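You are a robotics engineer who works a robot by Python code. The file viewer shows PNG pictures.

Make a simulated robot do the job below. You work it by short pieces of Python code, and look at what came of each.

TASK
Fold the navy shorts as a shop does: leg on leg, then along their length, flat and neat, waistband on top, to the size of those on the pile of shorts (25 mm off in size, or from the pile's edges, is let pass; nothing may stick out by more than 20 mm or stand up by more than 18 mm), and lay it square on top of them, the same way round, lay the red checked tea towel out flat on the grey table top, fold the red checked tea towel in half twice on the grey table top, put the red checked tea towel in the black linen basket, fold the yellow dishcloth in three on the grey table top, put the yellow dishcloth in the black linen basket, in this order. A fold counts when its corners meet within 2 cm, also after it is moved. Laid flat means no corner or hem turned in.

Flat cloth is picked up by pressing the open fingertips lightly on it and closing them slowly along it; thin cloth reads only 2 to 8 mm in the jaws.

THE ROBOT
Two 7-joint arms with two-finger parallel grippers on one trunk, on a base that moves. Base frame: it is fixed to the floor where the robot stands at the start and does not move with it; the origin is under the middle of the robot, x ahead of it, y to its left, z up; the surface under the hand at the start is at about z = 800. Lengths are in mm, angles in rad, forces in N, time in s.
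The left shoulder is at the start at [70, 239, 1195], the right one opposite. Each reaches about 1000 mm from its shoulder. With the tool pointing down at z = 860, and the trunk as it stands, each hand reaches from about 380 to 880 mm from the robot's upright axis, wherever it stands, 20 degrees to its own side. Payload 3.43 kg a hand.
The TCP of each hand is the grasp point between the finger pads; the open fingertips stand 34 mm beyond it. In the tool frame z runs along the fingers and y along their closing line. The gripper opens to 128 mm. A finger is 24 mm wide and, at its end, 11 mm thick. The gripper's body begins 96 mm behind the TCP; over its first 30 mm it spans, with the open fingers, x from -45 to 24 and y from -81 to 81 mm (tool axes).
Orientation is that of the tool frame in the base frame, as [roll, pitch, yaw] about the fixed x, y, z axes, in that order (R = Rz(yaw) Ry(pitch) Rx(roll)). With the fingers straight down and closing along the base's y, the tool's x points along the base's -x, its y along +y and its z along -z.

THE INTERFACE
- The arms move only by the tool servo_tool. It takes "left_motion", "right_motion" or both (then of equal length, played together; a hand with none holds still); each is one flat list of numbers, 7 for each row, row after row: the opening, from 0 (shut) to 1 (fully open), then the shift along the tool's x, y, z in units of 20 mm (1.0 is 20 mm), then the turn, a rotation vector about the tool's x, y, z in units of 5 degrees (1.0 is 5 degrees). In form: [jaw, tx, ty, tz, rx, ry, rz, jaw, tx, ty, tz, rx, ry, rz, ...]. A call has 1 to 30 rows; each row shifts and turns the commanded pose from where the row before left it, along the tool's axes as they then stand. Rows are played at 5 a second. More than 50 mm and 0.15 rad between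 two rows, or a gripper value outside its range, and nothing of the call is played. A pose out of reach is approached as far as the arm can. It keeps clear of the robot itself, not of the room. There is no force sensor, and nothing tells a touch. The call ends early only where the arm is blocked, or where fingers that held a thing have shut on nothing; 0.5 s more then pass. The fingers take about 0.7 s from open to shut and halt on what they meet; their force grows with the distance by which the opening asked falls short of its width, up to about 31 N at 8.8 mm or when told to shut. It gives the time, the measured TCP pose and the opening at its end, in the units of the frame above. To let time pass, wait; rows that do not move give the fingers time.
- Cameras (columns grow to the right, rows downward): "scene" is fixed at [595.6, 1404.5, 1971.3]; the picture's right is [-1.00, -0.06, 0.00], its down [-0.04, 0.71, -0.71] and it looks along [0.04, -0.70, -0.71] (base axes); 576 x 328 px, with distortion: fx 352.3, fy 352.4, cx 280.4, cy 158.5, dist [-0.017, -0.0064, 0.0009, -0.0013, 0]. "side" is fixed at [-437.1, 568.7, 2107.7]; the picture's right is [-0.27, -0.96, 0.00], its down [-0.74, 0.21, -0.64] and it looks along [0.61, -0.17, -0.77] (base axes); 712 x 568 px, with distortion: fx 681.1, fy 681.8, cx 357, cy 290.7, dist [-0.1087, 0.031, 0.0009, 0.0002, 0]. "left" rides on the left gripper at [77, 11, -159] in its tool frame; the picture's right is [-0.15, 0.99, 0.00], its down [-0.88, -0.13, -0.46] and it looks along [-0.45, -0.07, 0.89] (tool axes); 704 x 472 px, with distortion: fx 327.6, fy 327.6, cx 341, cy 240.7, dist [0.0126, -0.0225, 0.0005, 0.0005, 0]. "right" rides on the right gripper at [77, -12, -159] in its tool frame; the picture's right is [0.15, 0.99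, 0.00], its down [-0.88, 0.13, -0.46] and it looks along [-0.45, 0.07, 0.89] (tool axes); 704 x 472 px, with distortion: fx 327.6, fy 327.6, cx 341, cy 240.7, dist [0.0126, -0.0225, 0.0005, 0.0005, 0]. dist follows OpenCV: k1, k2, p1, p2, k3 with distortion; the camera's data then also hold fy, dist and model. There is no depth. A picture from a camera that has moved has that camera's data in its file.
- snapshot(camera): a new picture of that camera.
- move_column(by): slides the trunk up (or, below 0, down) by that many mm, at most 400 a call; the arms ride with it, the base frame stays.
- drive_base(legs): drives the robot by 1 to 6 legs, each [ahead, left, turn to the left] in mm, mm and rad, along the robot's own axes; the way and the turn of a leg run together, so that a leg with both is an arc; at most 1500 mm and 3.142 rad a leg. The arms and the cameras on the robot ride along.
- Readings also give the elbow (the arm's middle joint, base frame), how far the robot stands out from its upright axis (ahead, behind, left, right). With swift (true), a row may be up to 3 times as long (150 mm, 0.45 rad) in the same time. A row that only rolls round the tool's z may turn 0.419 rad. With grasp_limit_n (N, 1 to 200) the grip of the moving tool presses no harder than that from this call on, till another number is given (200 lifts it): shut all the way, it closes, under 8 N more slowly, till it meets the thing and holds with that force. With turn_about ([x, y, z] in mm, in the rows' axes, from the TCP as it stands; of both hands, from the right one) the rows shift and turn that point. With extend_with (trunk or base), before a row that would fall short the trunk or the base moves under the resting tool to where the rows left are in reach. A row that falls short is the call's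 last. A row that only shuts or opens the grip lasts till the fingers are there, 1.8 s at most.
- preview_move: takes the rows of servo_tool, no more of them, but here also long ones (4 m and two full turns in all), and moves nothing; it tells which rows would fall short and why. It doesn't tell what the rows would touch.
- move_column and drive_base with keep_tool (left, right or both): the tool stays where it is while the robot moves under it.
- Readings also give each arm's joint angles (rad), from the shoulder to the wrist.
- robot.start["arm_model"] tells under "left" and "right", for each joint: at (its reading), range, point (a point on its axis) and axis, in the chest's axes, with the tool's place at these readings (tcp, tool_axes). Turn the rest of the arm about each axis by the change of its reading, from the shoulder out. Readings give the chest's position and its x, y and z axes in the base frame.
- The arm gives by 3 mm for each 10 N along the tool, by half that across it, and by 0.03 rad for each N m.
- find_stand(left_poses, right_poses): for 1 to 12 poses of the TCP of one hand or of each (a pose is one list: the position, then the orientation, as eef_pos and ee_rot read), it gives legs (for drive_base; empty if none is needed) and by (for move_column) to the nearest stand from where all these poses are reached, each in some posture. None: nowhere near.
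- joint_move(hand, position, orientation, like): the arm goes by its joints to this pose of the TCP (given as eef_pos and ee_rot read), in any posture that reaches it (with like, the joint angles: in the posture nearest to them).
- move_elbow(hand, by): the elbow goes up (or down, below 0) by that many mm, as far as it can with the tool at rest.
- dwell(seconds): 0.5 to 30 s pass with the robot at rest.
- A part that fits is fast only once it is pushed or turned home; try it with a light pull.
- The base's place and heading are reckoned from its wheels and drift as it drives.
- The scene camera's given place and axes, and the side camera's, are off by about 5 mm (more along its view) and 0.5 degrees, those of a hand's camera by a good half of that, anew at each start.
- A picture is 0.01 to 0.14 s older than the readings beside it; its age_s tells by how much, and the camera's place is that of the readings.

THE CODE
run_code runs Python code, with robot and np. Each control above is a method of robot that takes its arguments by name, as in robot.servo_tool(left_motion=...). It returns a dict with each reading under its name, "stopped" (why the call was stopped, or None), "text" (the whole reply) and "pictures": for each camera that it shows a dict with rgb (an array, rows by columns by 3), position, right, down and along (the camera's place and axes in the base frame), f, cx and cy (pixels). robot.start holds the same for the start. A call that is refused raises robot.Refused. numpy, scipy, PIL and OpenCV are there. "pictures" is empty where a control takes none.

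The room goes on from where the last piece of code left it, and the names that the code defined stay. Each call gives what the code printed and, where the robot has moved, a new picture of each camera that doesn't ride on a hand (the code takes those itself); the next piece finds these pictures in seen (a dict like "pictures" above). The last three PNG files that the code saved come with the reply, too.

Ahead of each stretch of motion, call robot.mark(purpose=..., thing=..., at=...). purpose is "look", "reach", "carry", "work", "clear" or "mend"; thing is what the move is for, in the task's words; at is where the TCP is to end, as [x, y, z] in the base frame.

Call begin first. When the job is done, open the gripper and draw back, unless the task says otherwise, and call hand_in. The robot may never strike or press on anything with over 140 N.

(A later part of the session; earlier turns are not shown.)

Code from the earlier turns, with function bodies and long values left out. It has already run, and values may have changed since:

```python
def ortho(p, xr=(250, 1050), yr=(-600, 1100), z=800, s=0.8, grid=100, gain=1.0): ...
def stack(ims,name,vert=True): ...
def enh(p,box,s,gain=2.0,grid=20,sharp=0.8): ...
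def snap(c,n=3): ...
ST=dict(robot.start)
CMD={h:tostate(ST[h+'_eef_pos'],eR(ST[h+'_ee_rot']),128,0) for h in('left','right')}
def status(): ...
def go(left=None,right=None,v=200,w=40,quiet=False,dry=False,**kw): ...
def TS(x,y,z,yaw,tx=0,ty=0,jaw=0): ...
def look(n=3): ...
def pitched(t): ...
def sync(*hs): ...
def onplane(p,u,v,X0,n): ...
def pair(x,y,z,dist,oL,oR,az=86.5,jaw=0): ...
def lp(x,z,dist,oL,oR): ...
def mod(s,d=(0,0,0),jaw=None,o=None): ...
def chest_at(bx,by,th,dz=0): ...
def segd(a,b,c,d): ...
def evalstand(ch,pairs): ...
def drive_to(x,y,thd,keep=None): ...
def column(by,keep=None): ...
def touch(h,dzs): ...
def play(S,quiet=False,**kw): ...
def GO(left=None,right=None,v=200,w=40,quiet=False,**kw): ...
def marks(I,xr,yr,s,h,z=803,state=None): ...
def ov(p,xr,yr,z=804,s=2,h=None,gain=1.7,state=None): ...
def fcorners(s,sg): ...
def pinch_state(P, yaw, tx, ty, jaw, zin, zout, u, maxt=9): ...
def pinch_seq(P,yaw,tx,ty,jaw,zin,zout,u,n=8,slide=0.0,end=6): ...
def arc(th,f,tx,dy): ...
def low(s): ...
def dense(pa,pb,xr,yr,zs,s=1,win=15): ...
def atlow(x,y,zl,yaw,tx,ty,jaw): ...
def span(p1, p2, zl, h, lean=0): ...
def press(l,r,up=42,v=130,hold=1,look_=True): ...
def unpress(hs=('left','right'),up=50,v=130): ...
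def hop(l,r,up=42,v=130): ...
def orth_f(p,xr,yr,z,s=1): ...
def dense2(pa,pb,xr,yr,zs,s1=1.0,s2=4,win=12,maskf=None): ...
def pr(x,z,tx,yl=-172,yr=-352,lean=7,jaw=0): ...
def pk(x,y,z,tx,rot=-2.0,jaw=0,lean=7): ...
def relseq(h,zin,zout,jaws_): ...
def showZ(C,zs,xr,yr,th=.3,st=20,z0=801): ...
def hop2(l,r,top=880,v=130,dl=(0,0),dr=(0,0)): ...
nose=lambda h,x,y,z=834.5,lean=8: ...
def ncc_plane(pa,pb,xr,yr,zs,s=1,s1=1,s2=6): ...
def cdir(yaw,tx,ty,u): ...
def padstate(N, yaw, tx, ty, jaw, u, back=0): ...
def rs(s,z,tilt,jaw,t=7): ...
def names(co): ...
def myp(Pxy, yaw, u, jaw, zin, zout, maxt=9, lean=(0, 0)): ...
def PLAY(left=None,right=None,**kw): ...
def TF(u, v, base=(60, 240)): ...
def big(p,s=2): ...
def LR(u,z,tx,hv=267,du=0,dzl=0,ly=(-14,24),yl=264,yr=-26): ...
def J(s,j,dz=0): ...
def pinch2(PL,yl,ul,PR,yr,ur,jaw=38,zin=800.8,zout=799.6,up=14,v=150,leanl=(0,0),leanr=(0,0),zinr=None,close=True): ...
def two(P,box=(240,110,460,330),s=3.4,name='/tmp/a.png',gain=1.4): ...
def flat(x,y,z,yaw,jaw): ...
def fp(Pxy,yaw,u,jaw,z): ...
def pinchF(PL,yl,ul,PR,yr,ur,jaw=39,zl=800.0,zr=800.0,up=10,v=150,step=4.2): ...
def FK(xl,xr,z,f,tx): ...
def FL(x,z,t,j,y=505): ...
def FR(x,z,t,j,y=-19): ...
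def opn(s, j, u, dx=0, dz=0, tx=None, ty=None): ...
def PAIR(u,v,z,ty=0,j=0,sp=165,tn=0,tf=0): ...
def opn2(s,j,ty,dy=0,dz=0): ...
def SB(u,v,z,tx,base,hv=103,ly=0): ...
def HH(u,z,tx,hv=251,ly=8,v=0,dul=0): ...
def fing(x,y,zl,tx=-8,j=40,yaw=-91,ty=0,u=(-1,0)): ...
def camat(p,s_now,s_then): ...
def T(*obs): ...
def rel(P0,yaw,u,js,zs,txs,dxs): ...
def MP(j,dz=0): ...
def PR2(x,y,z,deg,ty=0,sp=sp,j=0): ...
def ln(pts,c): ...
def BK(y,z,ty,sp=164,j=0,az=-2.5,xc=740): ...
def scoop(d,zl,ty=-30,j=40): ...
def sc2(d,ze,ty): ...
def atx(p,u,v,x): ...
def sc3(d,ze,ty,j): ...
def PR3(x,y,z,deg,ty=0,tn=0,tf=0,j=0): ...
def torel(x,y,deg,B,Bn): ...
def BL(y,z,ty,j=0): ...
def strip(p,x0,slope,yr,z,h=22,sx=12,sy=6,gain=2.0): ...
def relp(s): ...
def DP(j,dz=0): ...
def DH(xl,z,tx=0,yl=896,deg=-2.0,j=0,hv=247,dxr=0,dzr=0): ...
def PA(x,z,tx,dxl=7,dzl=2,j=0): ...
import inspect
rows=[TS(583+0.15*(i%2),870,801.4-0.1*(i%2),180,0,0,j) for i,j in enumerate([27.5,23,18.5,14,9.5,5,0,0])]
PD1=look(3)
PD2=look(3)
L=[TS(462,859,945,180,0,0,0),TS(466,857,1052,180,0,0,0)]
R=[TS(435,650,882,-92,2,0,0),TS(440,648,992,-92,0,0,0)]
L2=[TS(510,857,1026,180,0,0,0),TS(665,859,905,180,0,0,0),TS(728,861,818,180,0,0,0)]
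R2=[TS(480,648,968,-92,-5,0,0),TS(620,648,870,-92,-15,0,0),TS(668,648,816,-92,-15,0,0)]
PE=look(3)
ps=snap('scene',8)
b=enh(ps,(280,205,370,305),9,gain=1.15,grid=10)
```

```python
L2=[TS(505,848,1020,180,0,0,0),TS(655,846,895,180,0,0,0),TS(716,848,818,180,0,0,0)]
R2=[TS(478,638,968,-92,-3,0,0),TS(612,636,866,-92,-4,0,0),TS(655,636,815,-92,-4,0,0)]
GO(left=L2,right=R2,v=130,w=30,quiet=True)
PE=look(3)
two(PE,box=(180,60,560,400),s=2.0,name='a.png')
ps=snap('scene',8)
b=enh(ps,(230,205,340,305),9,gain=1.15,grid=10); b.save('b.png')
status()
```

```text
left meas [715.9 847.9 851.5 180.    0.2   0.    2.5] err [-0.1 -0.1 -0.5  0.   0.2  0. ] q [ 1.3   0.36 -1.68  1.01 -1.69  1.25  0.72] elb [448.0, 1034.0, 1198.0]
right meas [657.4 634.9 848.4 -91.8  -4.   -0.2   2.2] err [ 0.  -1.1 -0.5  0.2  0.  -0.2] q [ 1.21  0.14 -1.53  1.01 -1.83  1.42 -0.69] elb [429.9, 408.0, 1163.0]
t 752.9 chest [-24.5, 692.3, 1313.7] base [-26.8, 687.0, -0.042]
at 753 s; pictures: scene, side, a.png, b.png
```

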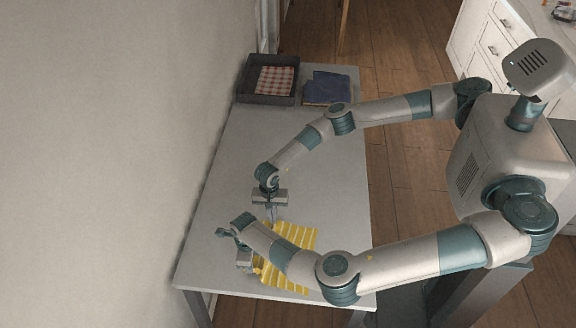

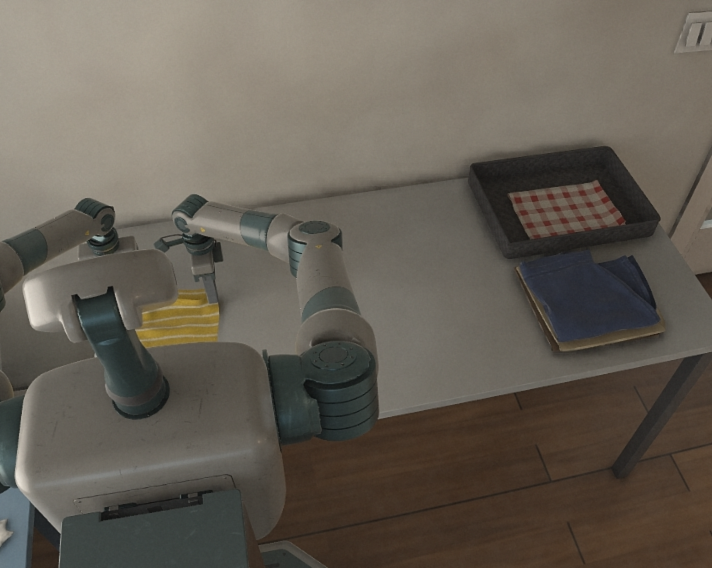

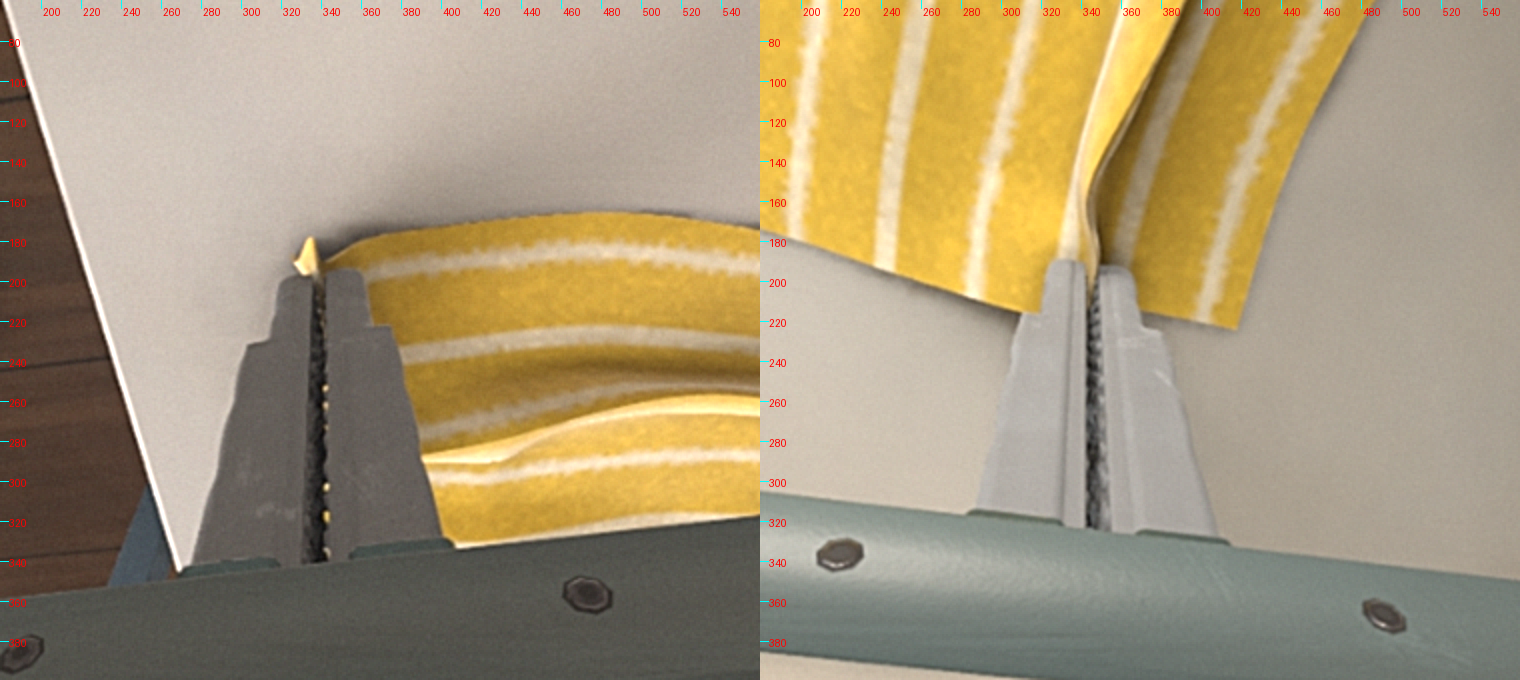

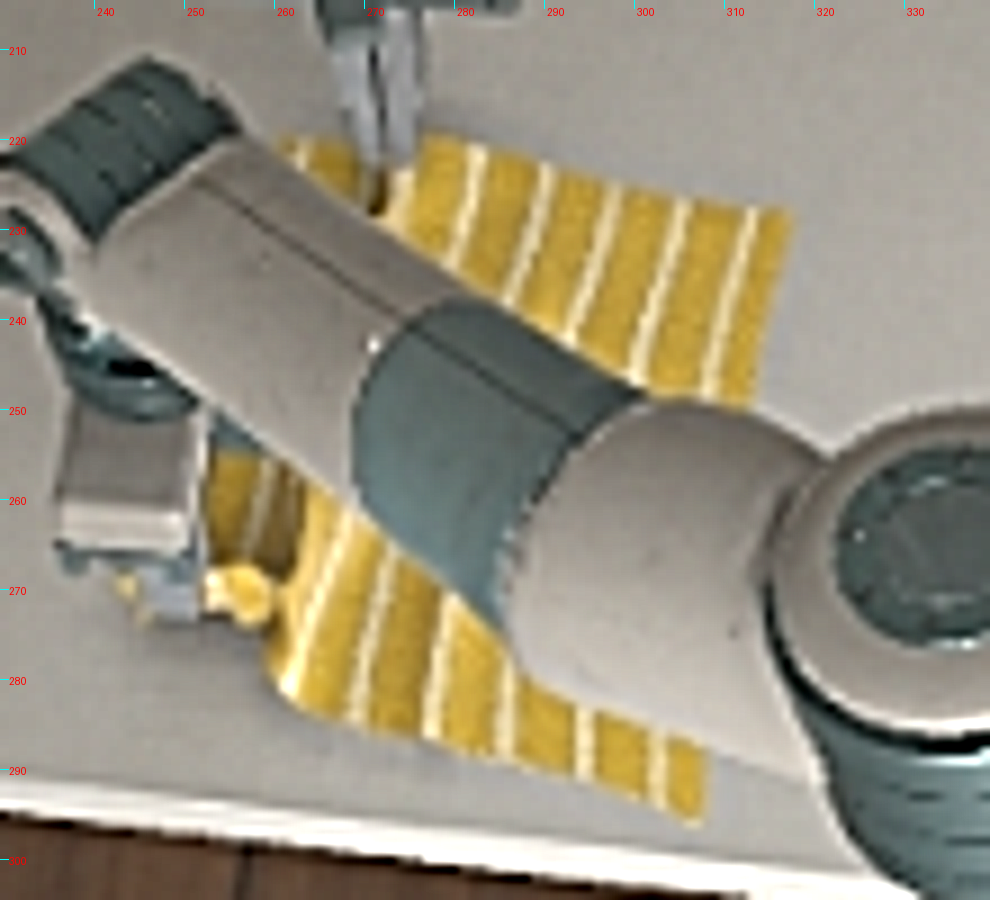

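```python
robot.mark(purpose='mend',thing='yellow dishcloth',at=[560,850,850])
s0=CMD['right'].copy()
Rk=[TS(650,640,850,-92,-2,4,16),TS(590,760,860,-92,5,25,6),TS(560,868,832,-92,8,33,0)]
go(right=Rk,v=200,dry=True)
```

```text
preview 9 rows: every row is in reach
at 753 s; pictures: scene, side
```

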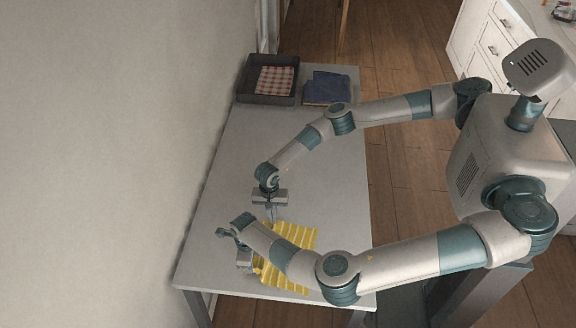

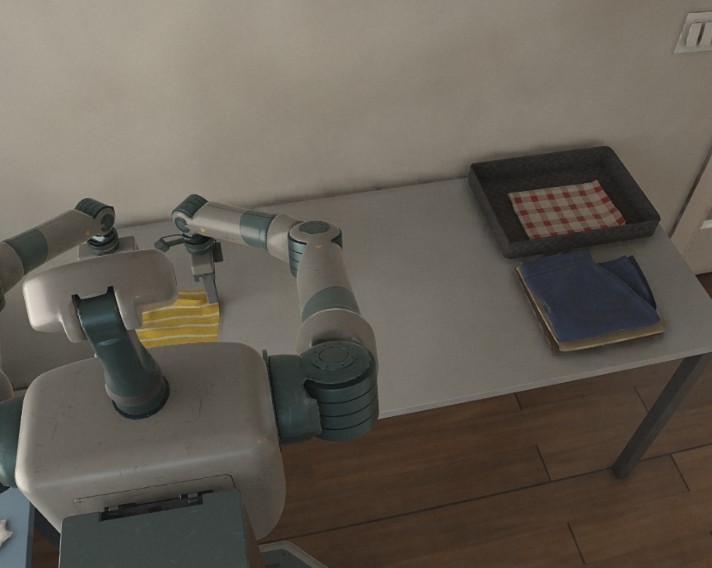

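```python
PLAY(right=[J(s0,8,0.3),J(s0,14,0.6),J(s0,16,1.0)])
GO(right=Rk,v=170,w=35,quiet=True)
PF=look(4)
big(PF['right'],2).save('a.png')
ortho(PF['right'],(480,760),(720,940),803,4,20,1.3).save('b.png')
status()
```

```text
left meas [715.8 848.  851.5 180.    0.2   0.    2.5] err [-0.2  0.  -0.5  0.   0.2  0. ] q [ 1.3   0.36 -1.68  1.01 -1.69  1.25  0.72] elb [448.0, 1034.0, 1198.0]
right meas [658.2 634.8 849.2 -91.8  -4.1  -0.3  16.6] err [ 0.8 -1.2 -0.7  0.2 -0.1 -0.3] q [ 1.21  0.14 -1.53  1.   -1.83  1.42 -0.7 ] elb [430.0, 409.0, 1164.0]
t 754.4 chest [-24.4, 692.4, 1313.7] base [-26.8, 687.0, -0.042]
left meas [716.1 848.4 851.2 180.    0.2   0.    2.5] err [ 0.1  0.4 -0.8  0.   0.2  0. ] q [ 1.29  0.36 -1.68  1.   -1.69  1.25  0.72] elb [448.0, 1033.0, 1198.0]
right meas [555.9 847.8 859.6 -92.    8.   32.7   0. ] err [ 0.4 -1.7 -0.6  0.  -0.  -0.3] q [ 0.98  0.14 -1.42  1.47 -2.1   0.97 -0.3 ] elb [388.0, 409.0, 1081.0]
t 757.6 chest [-24.8, 692.7, 1313.7] base [-26.8, 687.0, -0.042]
at 758 s; pictures: scene, side, a.png, b.png
```

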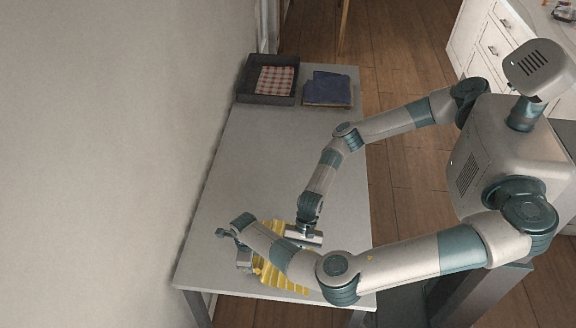

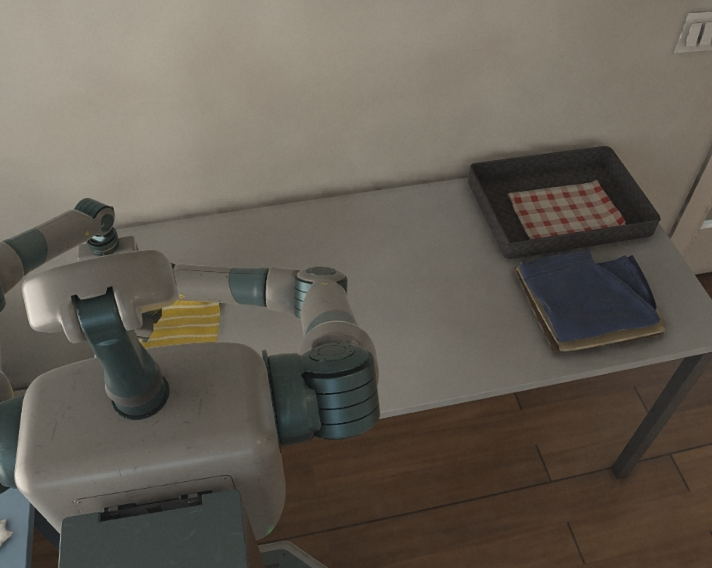

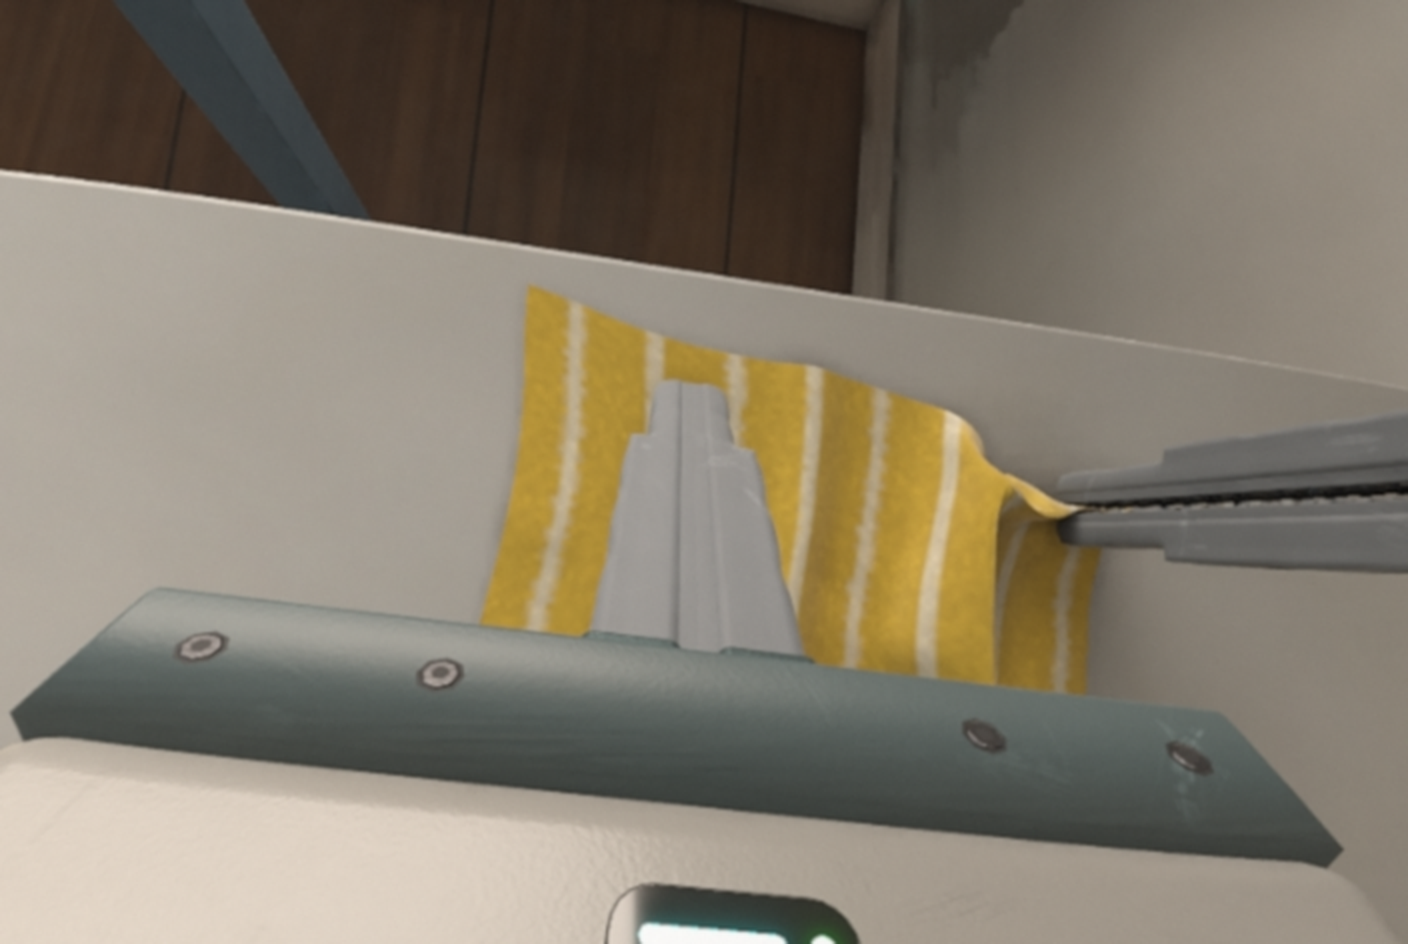

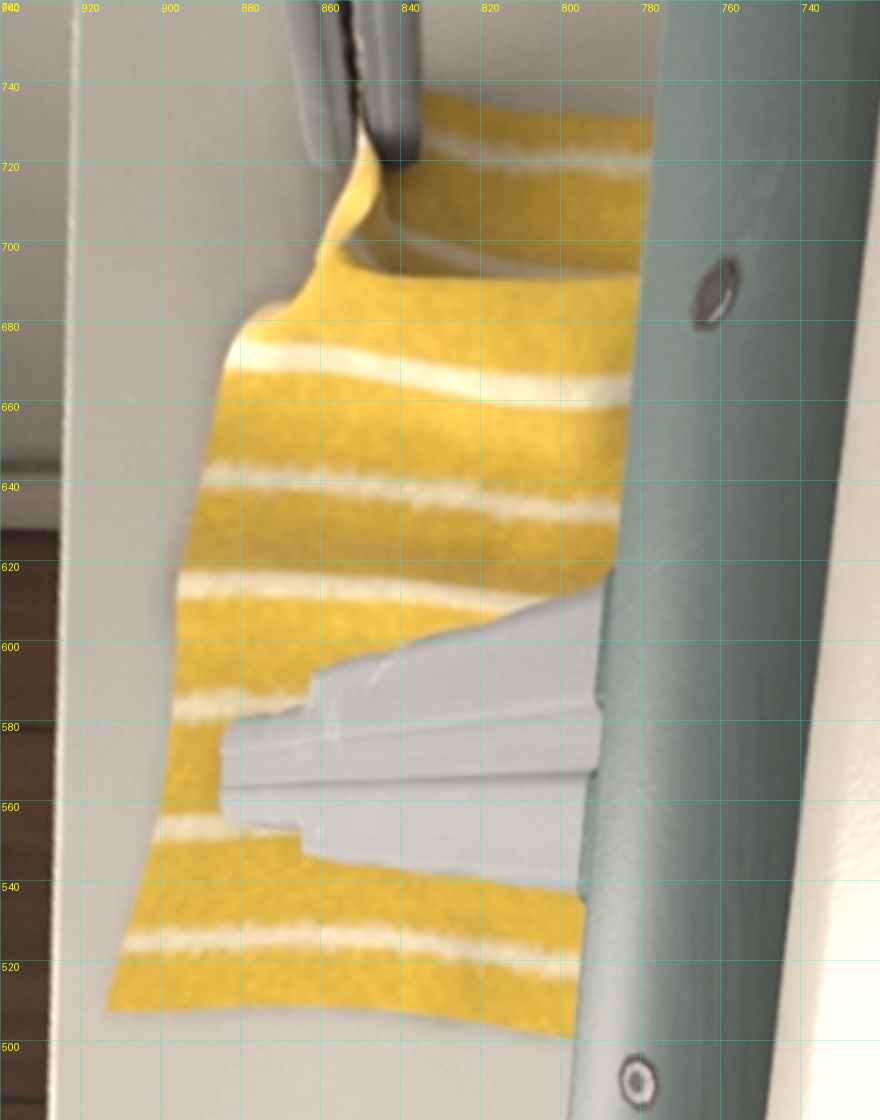

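```python
robot.mark(purpose='mend',thing='yellow dishcloth',at=[750,852,858])
GO(right=[TS(560,893,816,-92,0,30,0)],v=80,w=30,quiet=True)
GO(right=[TS(560,893,802.5,-92,0,30,0)],v=30,w=30,quiet=True)
ims=[]
for x in (732,744):
    GO(left=[TS(x,850,822,180,0,0,0)],v=35,w=30,quiet=True)
    p=snap('right',3); ims.append(enh(p,(420,160,600,320),4,gain=1.3,grid=20)); status()
stack(ims,'a.png',False)
```

```text
left meas [731.4 849.5 855.5 180.    0.2   0.    2.5] err [-0.6 -0.5 -0.5  0.   0.2  0. ] q [ 1.3   0.32 -1.67  0.91 -1.67  1.26  0.65] elb [452.0, 1017.0, 1198.0]
right meas [560.5 874.4 836.6 -91.7  -0.1  30.2   0. ] err [ 0.5 -1.6  4.7  0.3 -0.1  0.2] q [ 1.    0.01 -1.42  1.22 -1.91  1.02 -0.48] elb [394.0, 462.0, 1086.0]
t 760.8 chest [-26.0, 692.2, 1313.8] base [-26.8, 687.0, -0.042]
left meas [744.2 849.6 855.1 180.    0.1  -0.    2.5] err [ 0.2 -0.4 -0.9 -0.   0.1 -0. ] q [ 1.3   0.28 -1.66  0.81 -1.66  1.26  0.59] elb [455.0, 1001.0, 1197.0]
right meas [560.6 874.4 836.6 -91.7  -0.1  30.2   0. ] err [ 0.6 -1.6  4.7  0.3 -0.1  0.2] q [ 1.    0.01 -1.42  1.22 -1.91  1.02 -0.48] elb [394.0, 462.0, 1086.0]
t 762.0 chest [-25.9, 692.2, 1313.8] base [-26.8, 687.0, -0.042]
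at 762 s; pictures: scene, side, a.png
```

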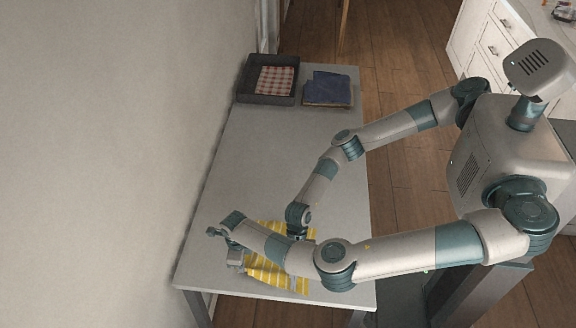

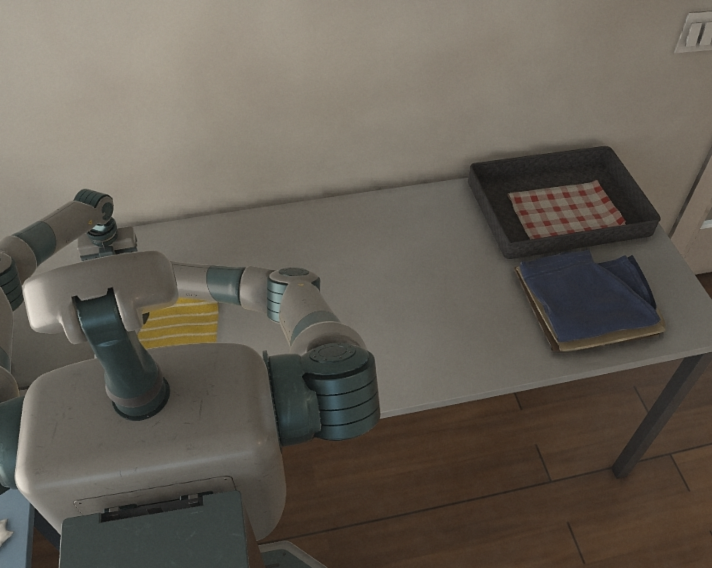

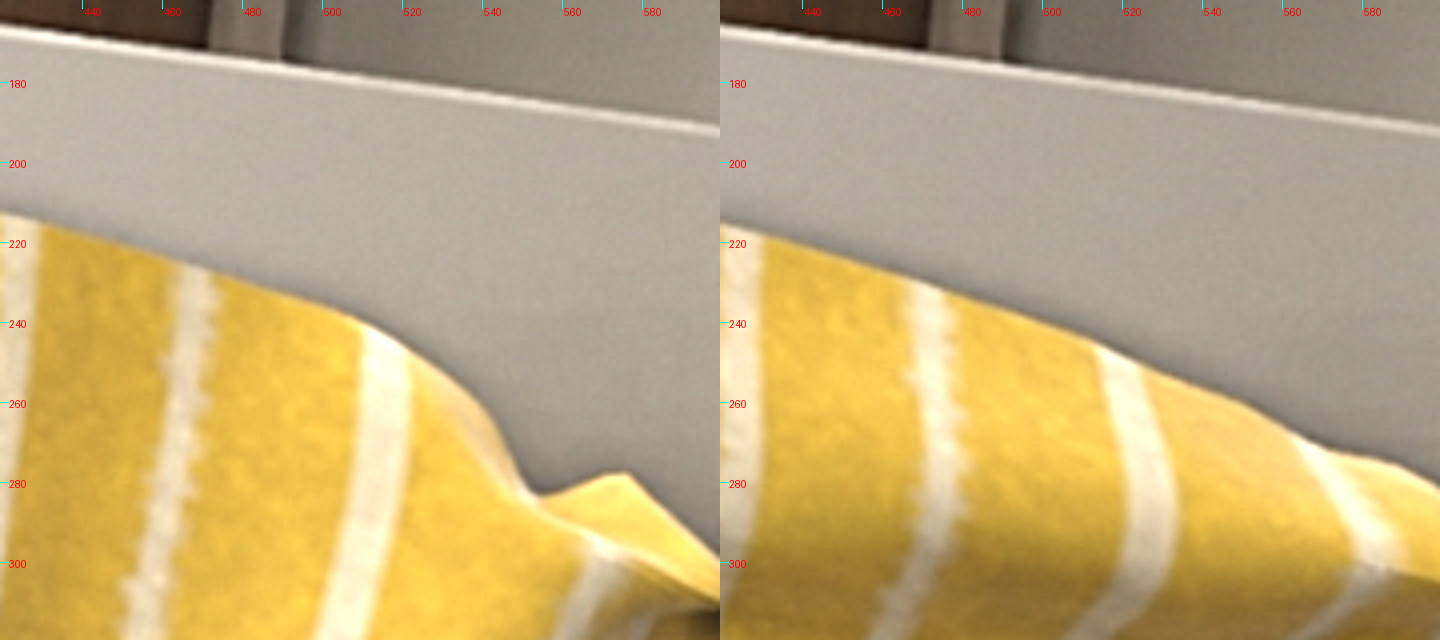

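```python
p=snap('right',5); enh(p,(480,200,704,400),5,gain=1.3,grid=20).save('a.png')
ps=snap('scene',8)
b=enh(ps,(225,245,315,305),11,gain=1.15,grid=10); b.save('b.png')
```

```text
at 762 s; pictures: a.png, b.png
```

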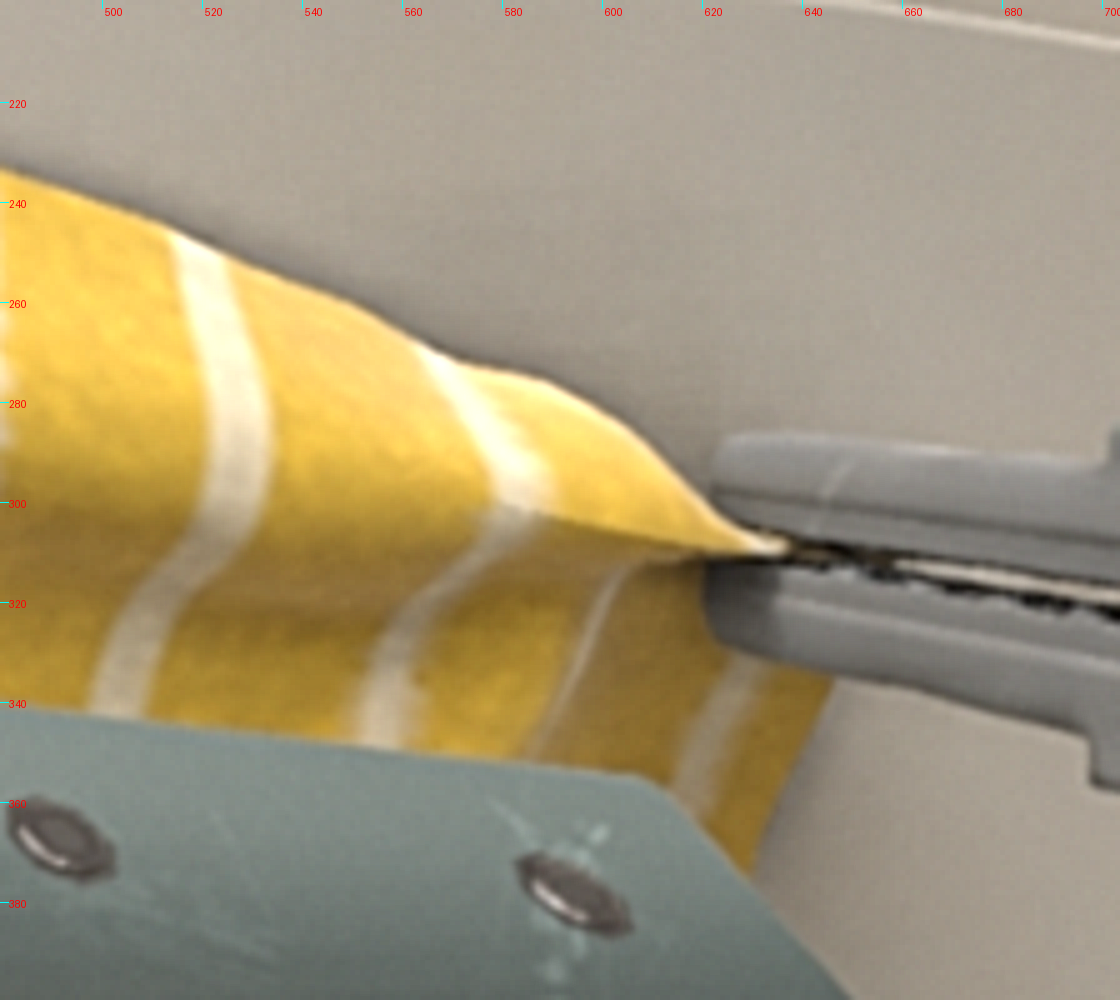

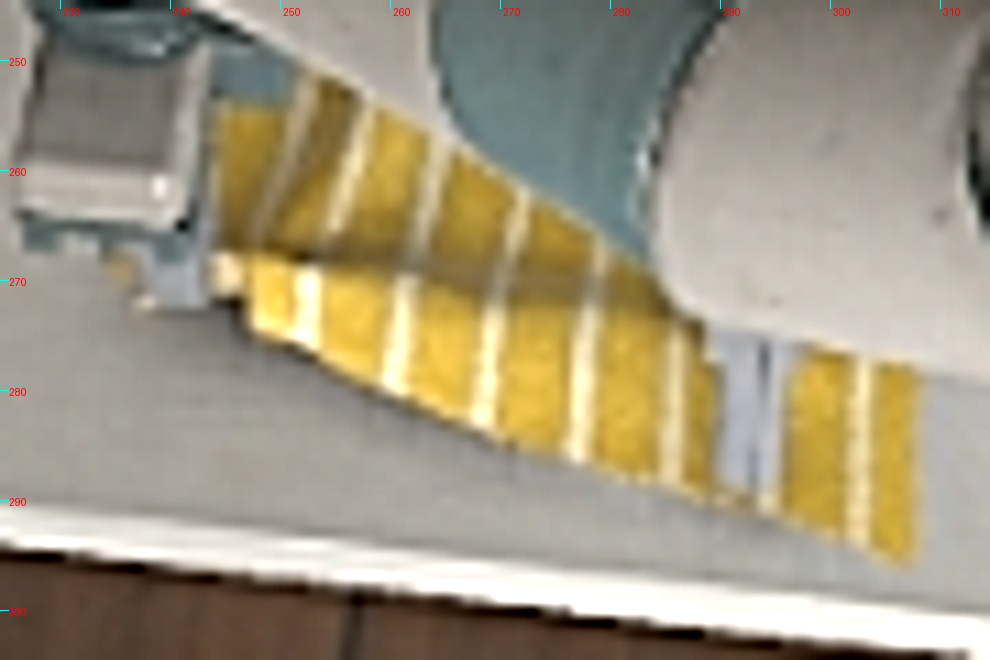

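```python
ims=[]
for x in (753,759):
    GO(left=[TS(x,850,822,180,0,0,0)],v=30,w=30,quiet=True)
    p=snap('right',4); ims.append(enh(p,(500,210,704,380),4,gain=1.3,grid=20)); status()
stack(ims,'a.png',False)
ps=snap('scene',8)
b=enh(ps,(225,245,315,305),11,gain=1.15,grid=10); b.save('b.png')
```

```text
left meas [752.1 850.5 855.4 180.1   0.   -0.    2.5] err [-0.9  0.5 -0.6  0.1  0.  -0. ] q [ 1.3   0.25 -1.65  0.74 -1.65  1.27  0.55] elb [456.0, 989.0, 1195.9]
right meas [561.6 874.6 836.6 -91.6   0.1  30.2   0. ] err [ 1.6 -1.4  4.7  0.4  0.1  0.2] q [ 1.    0.01 -1.42  1.22 -1.91  1.02 -0.48] elb [394.0, 462.0, 1086.0]
t 762.9 chest [-25.8, 692.4, 1313.8] base [-26.8, 687.0, -0.04]
left meas [757.3 850.6 854.2 180.   -0.3   0.1   2.5] err [-1.7  0.6 -1.8 -0.  -0.3  0.1] q [ 1.29  0.23 -1.65  0.68 -1.64  1.27  0.51] elb [457.0, 978.0, 1195.0]
right meas [562.8 874.3 836.6 -91.7   0.4  30.2   0. ] err [ 2.8 -1.7  4.7  0.3  0.4  0.2] q [ 1.    0.02 -1.42  1.22 -1.92  1.02 -0.48] elb [394.0, 462.0, 1086.0]
t 763.6 chest [-25.7, 692.4, 1313.8] base [-26.9, 687.0, -0.042]
at 764 s; pictures: scene, side, a.png, b.png
```

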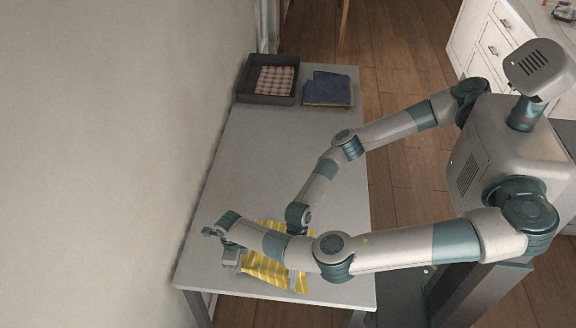

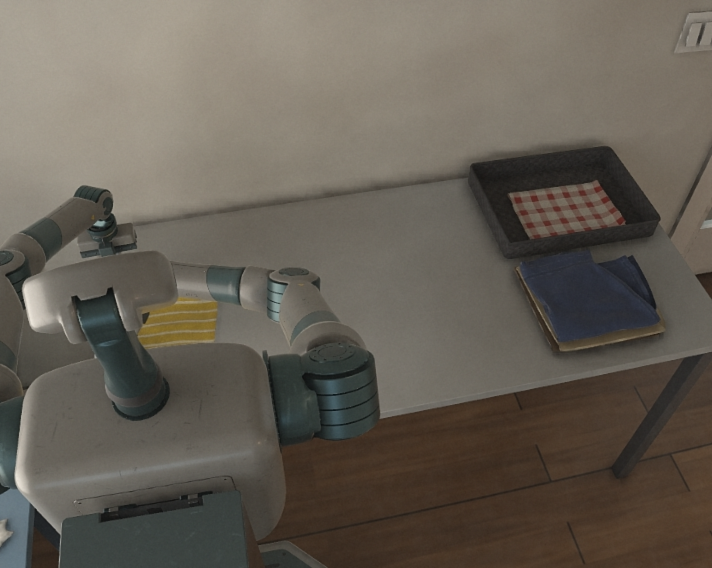

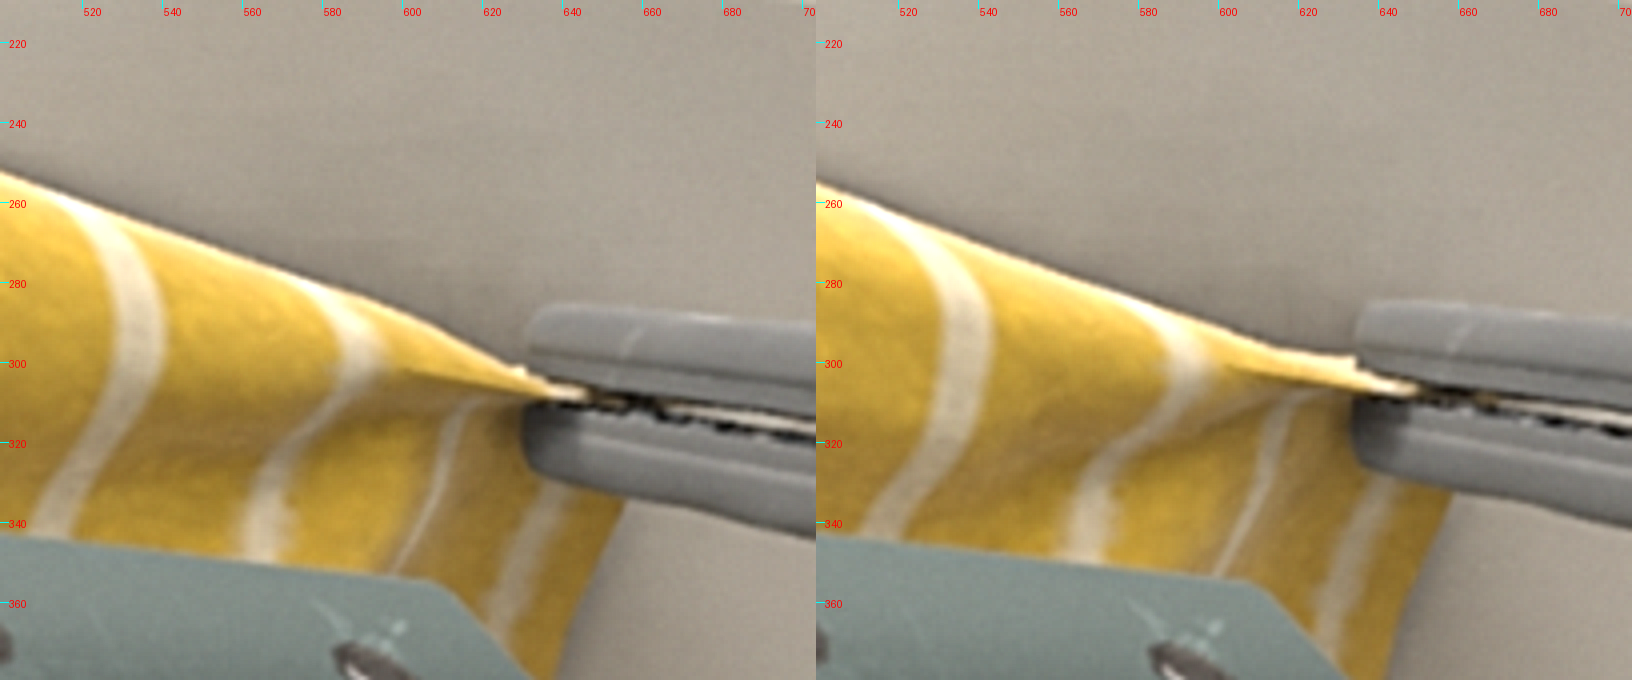

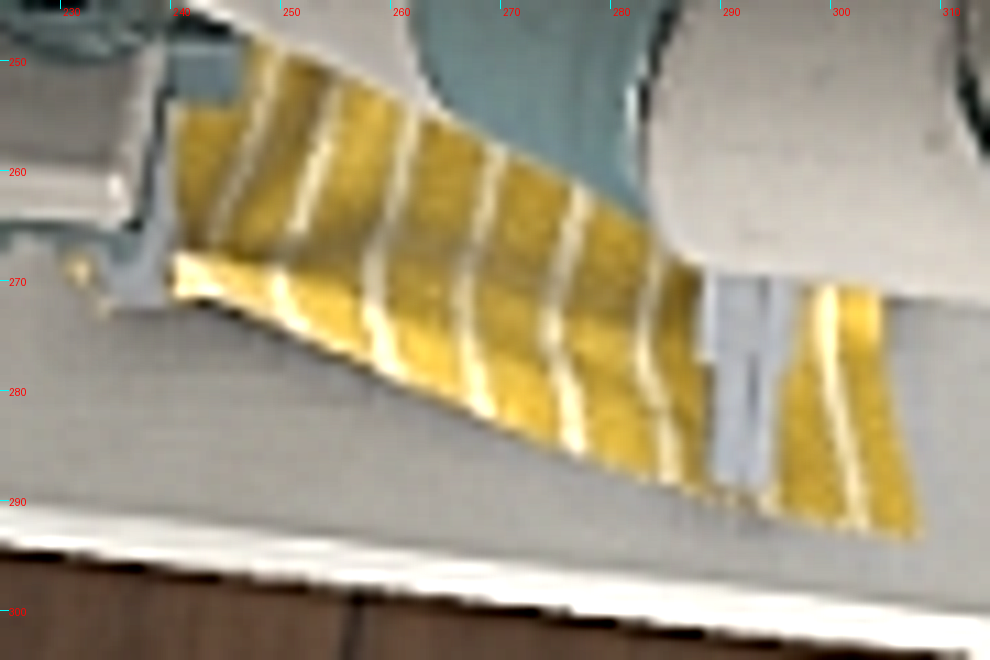

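```python
robot.mark(purpose='mend',thing='yellow dishcloth',at=[700,850,900])
GO(left=[TS(752,860,807,180,0,0,0)],v=40,w=30,quiet=True)
PLAY(left=[TS(752,860+i*1.2,807+0.1*i,180,0,0,j) for i,j in enumerate([7,13,19,25,30])])
GO(left=[TS(745,868,840,180,0,0,32),TS(690,870,880,130,0,-6,36),TS(680,875,880,88,0,-12,38)],
   right=[TS(560,888,845,-92,0,28,4),TS(610,740,875,-92,0,12,25),TS(650,640,870,-92,0,4,36)],v=190,w=60,quiet=True)
PG=look(4)
o1=ortho(PG['left'],(460,800),(700,940),802.5,3,20,1.3); o2=ortho(PG['right'],(460,800),(580,820),802.5,3,20,1.3)
stack([o1,o2],'a.png',False)
status()
```

```text
left meas [752.5 864.5 841.1 180.   -0.1  -0.1  29.5] err [ 0.5 -0.3 -0.3  0.  -0.1 -0.1] q [ 1.27  0.26 -1.65  0.71 -1.65  1.25  0.51] elb [454.0, 992.0, 1188.0]
right meas [561.9 874.5 836.6 -91.7   0.2  30.3   0. ] err [ 1.9 -1.5  4.7  0.3  0.2  0.3] q [ 1.    0.02 -1.42  1.22 -1.91  1.02 -0.48] elb [394.0, 462.0, 1086.0]
t 767.1 chest [-25.5, 692.4, 1313.8] base [-26.8, 687.0, -0.042]
left meas [679.8 883.1 912.8  87.7   0.  -12.   38.5] err [-0.2  1.  -0.5 -0.3  0.   0. ] q [ 1.33  0.61 -1.6   1.31 -1.57  1.21 -0.89] elb [414.0, 1133.9, 1224.0]
right meas [650.8 636.5 903.7 -92.    0.    3.9  36. ] err [ 0.8 -1.1 -0.2  0.   0.  -0.1] q [ 1.26  0.25 -1.5   1.25 -1.82  1.41 -0.57] elb [430.0, 362.0, 1186.0]
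t 771.5 chest [-24.6, 692.8, 1314.0] base [-26.8, 687.0, -0.042]
at 771 s; pictures: scene, side, a.png
```

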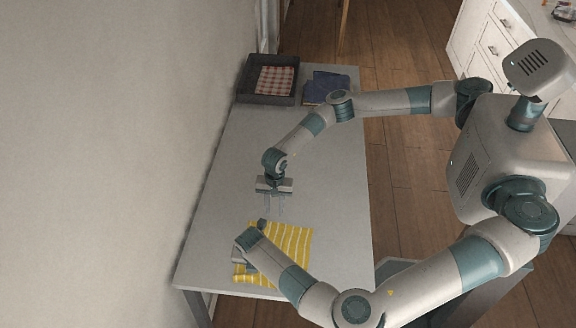

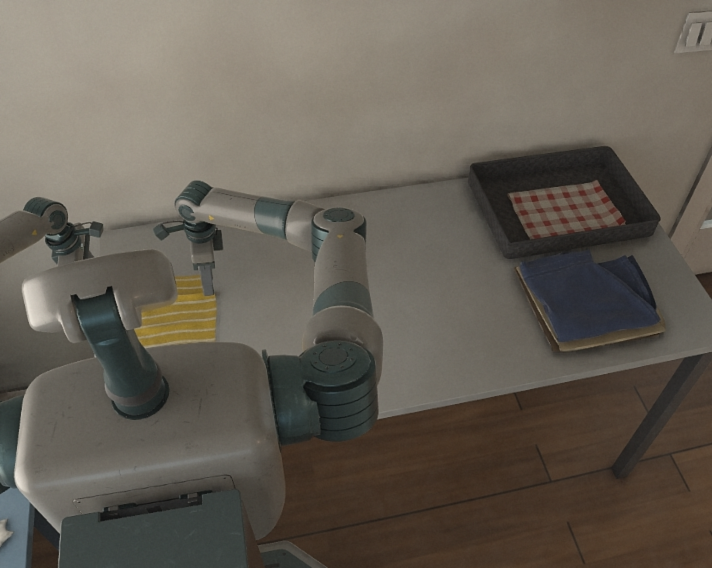

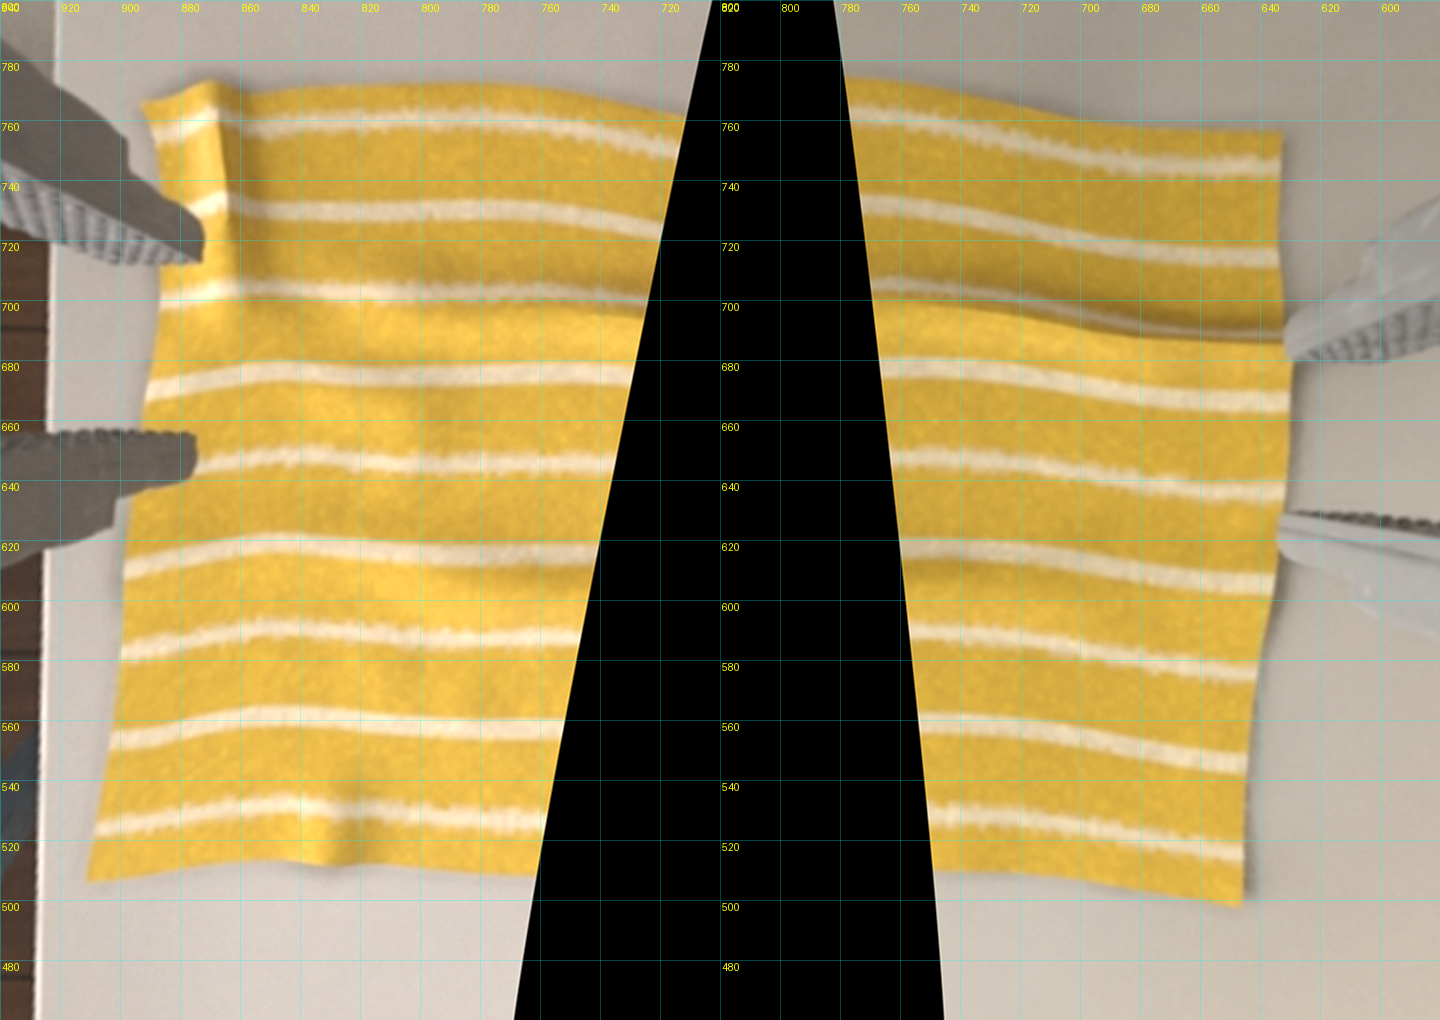

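```python
ps=snap('scene',4)
o=ortho(ps,(-1200,400),(-900,900),0,0.5,100,1.5); o.save('a.png')
big(ps,2.4).save('b.png')
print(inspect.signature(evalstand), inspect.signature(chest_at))
r=robot.dwell if False else None
print({k:v for k,v in ST.items() if 'stand' in k or 'out' in k or 'reach' in k} )
print(list(ST.keys()))
```

```text
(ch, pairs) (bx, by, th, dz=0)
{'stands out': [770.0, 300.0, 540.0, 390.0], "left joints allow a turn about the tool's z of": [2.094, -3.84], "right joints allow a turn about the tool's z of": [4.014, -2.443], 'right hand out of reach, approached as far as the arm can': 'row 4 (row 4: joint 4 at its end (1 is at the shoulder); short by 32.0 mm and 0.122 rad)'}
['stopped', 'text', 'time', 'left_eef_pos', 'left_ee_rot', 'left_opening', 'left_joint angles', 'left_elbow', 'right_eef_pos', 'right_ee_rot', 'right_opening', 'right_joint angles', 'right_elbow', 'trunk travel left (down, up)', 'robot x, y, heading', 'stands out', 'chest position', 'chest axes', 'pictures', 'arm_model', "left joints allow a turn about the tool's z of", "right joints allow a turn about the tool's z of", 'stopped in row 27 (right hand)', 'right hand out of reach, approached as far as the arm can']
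at 771 s; pictures: a.png, b.png
```

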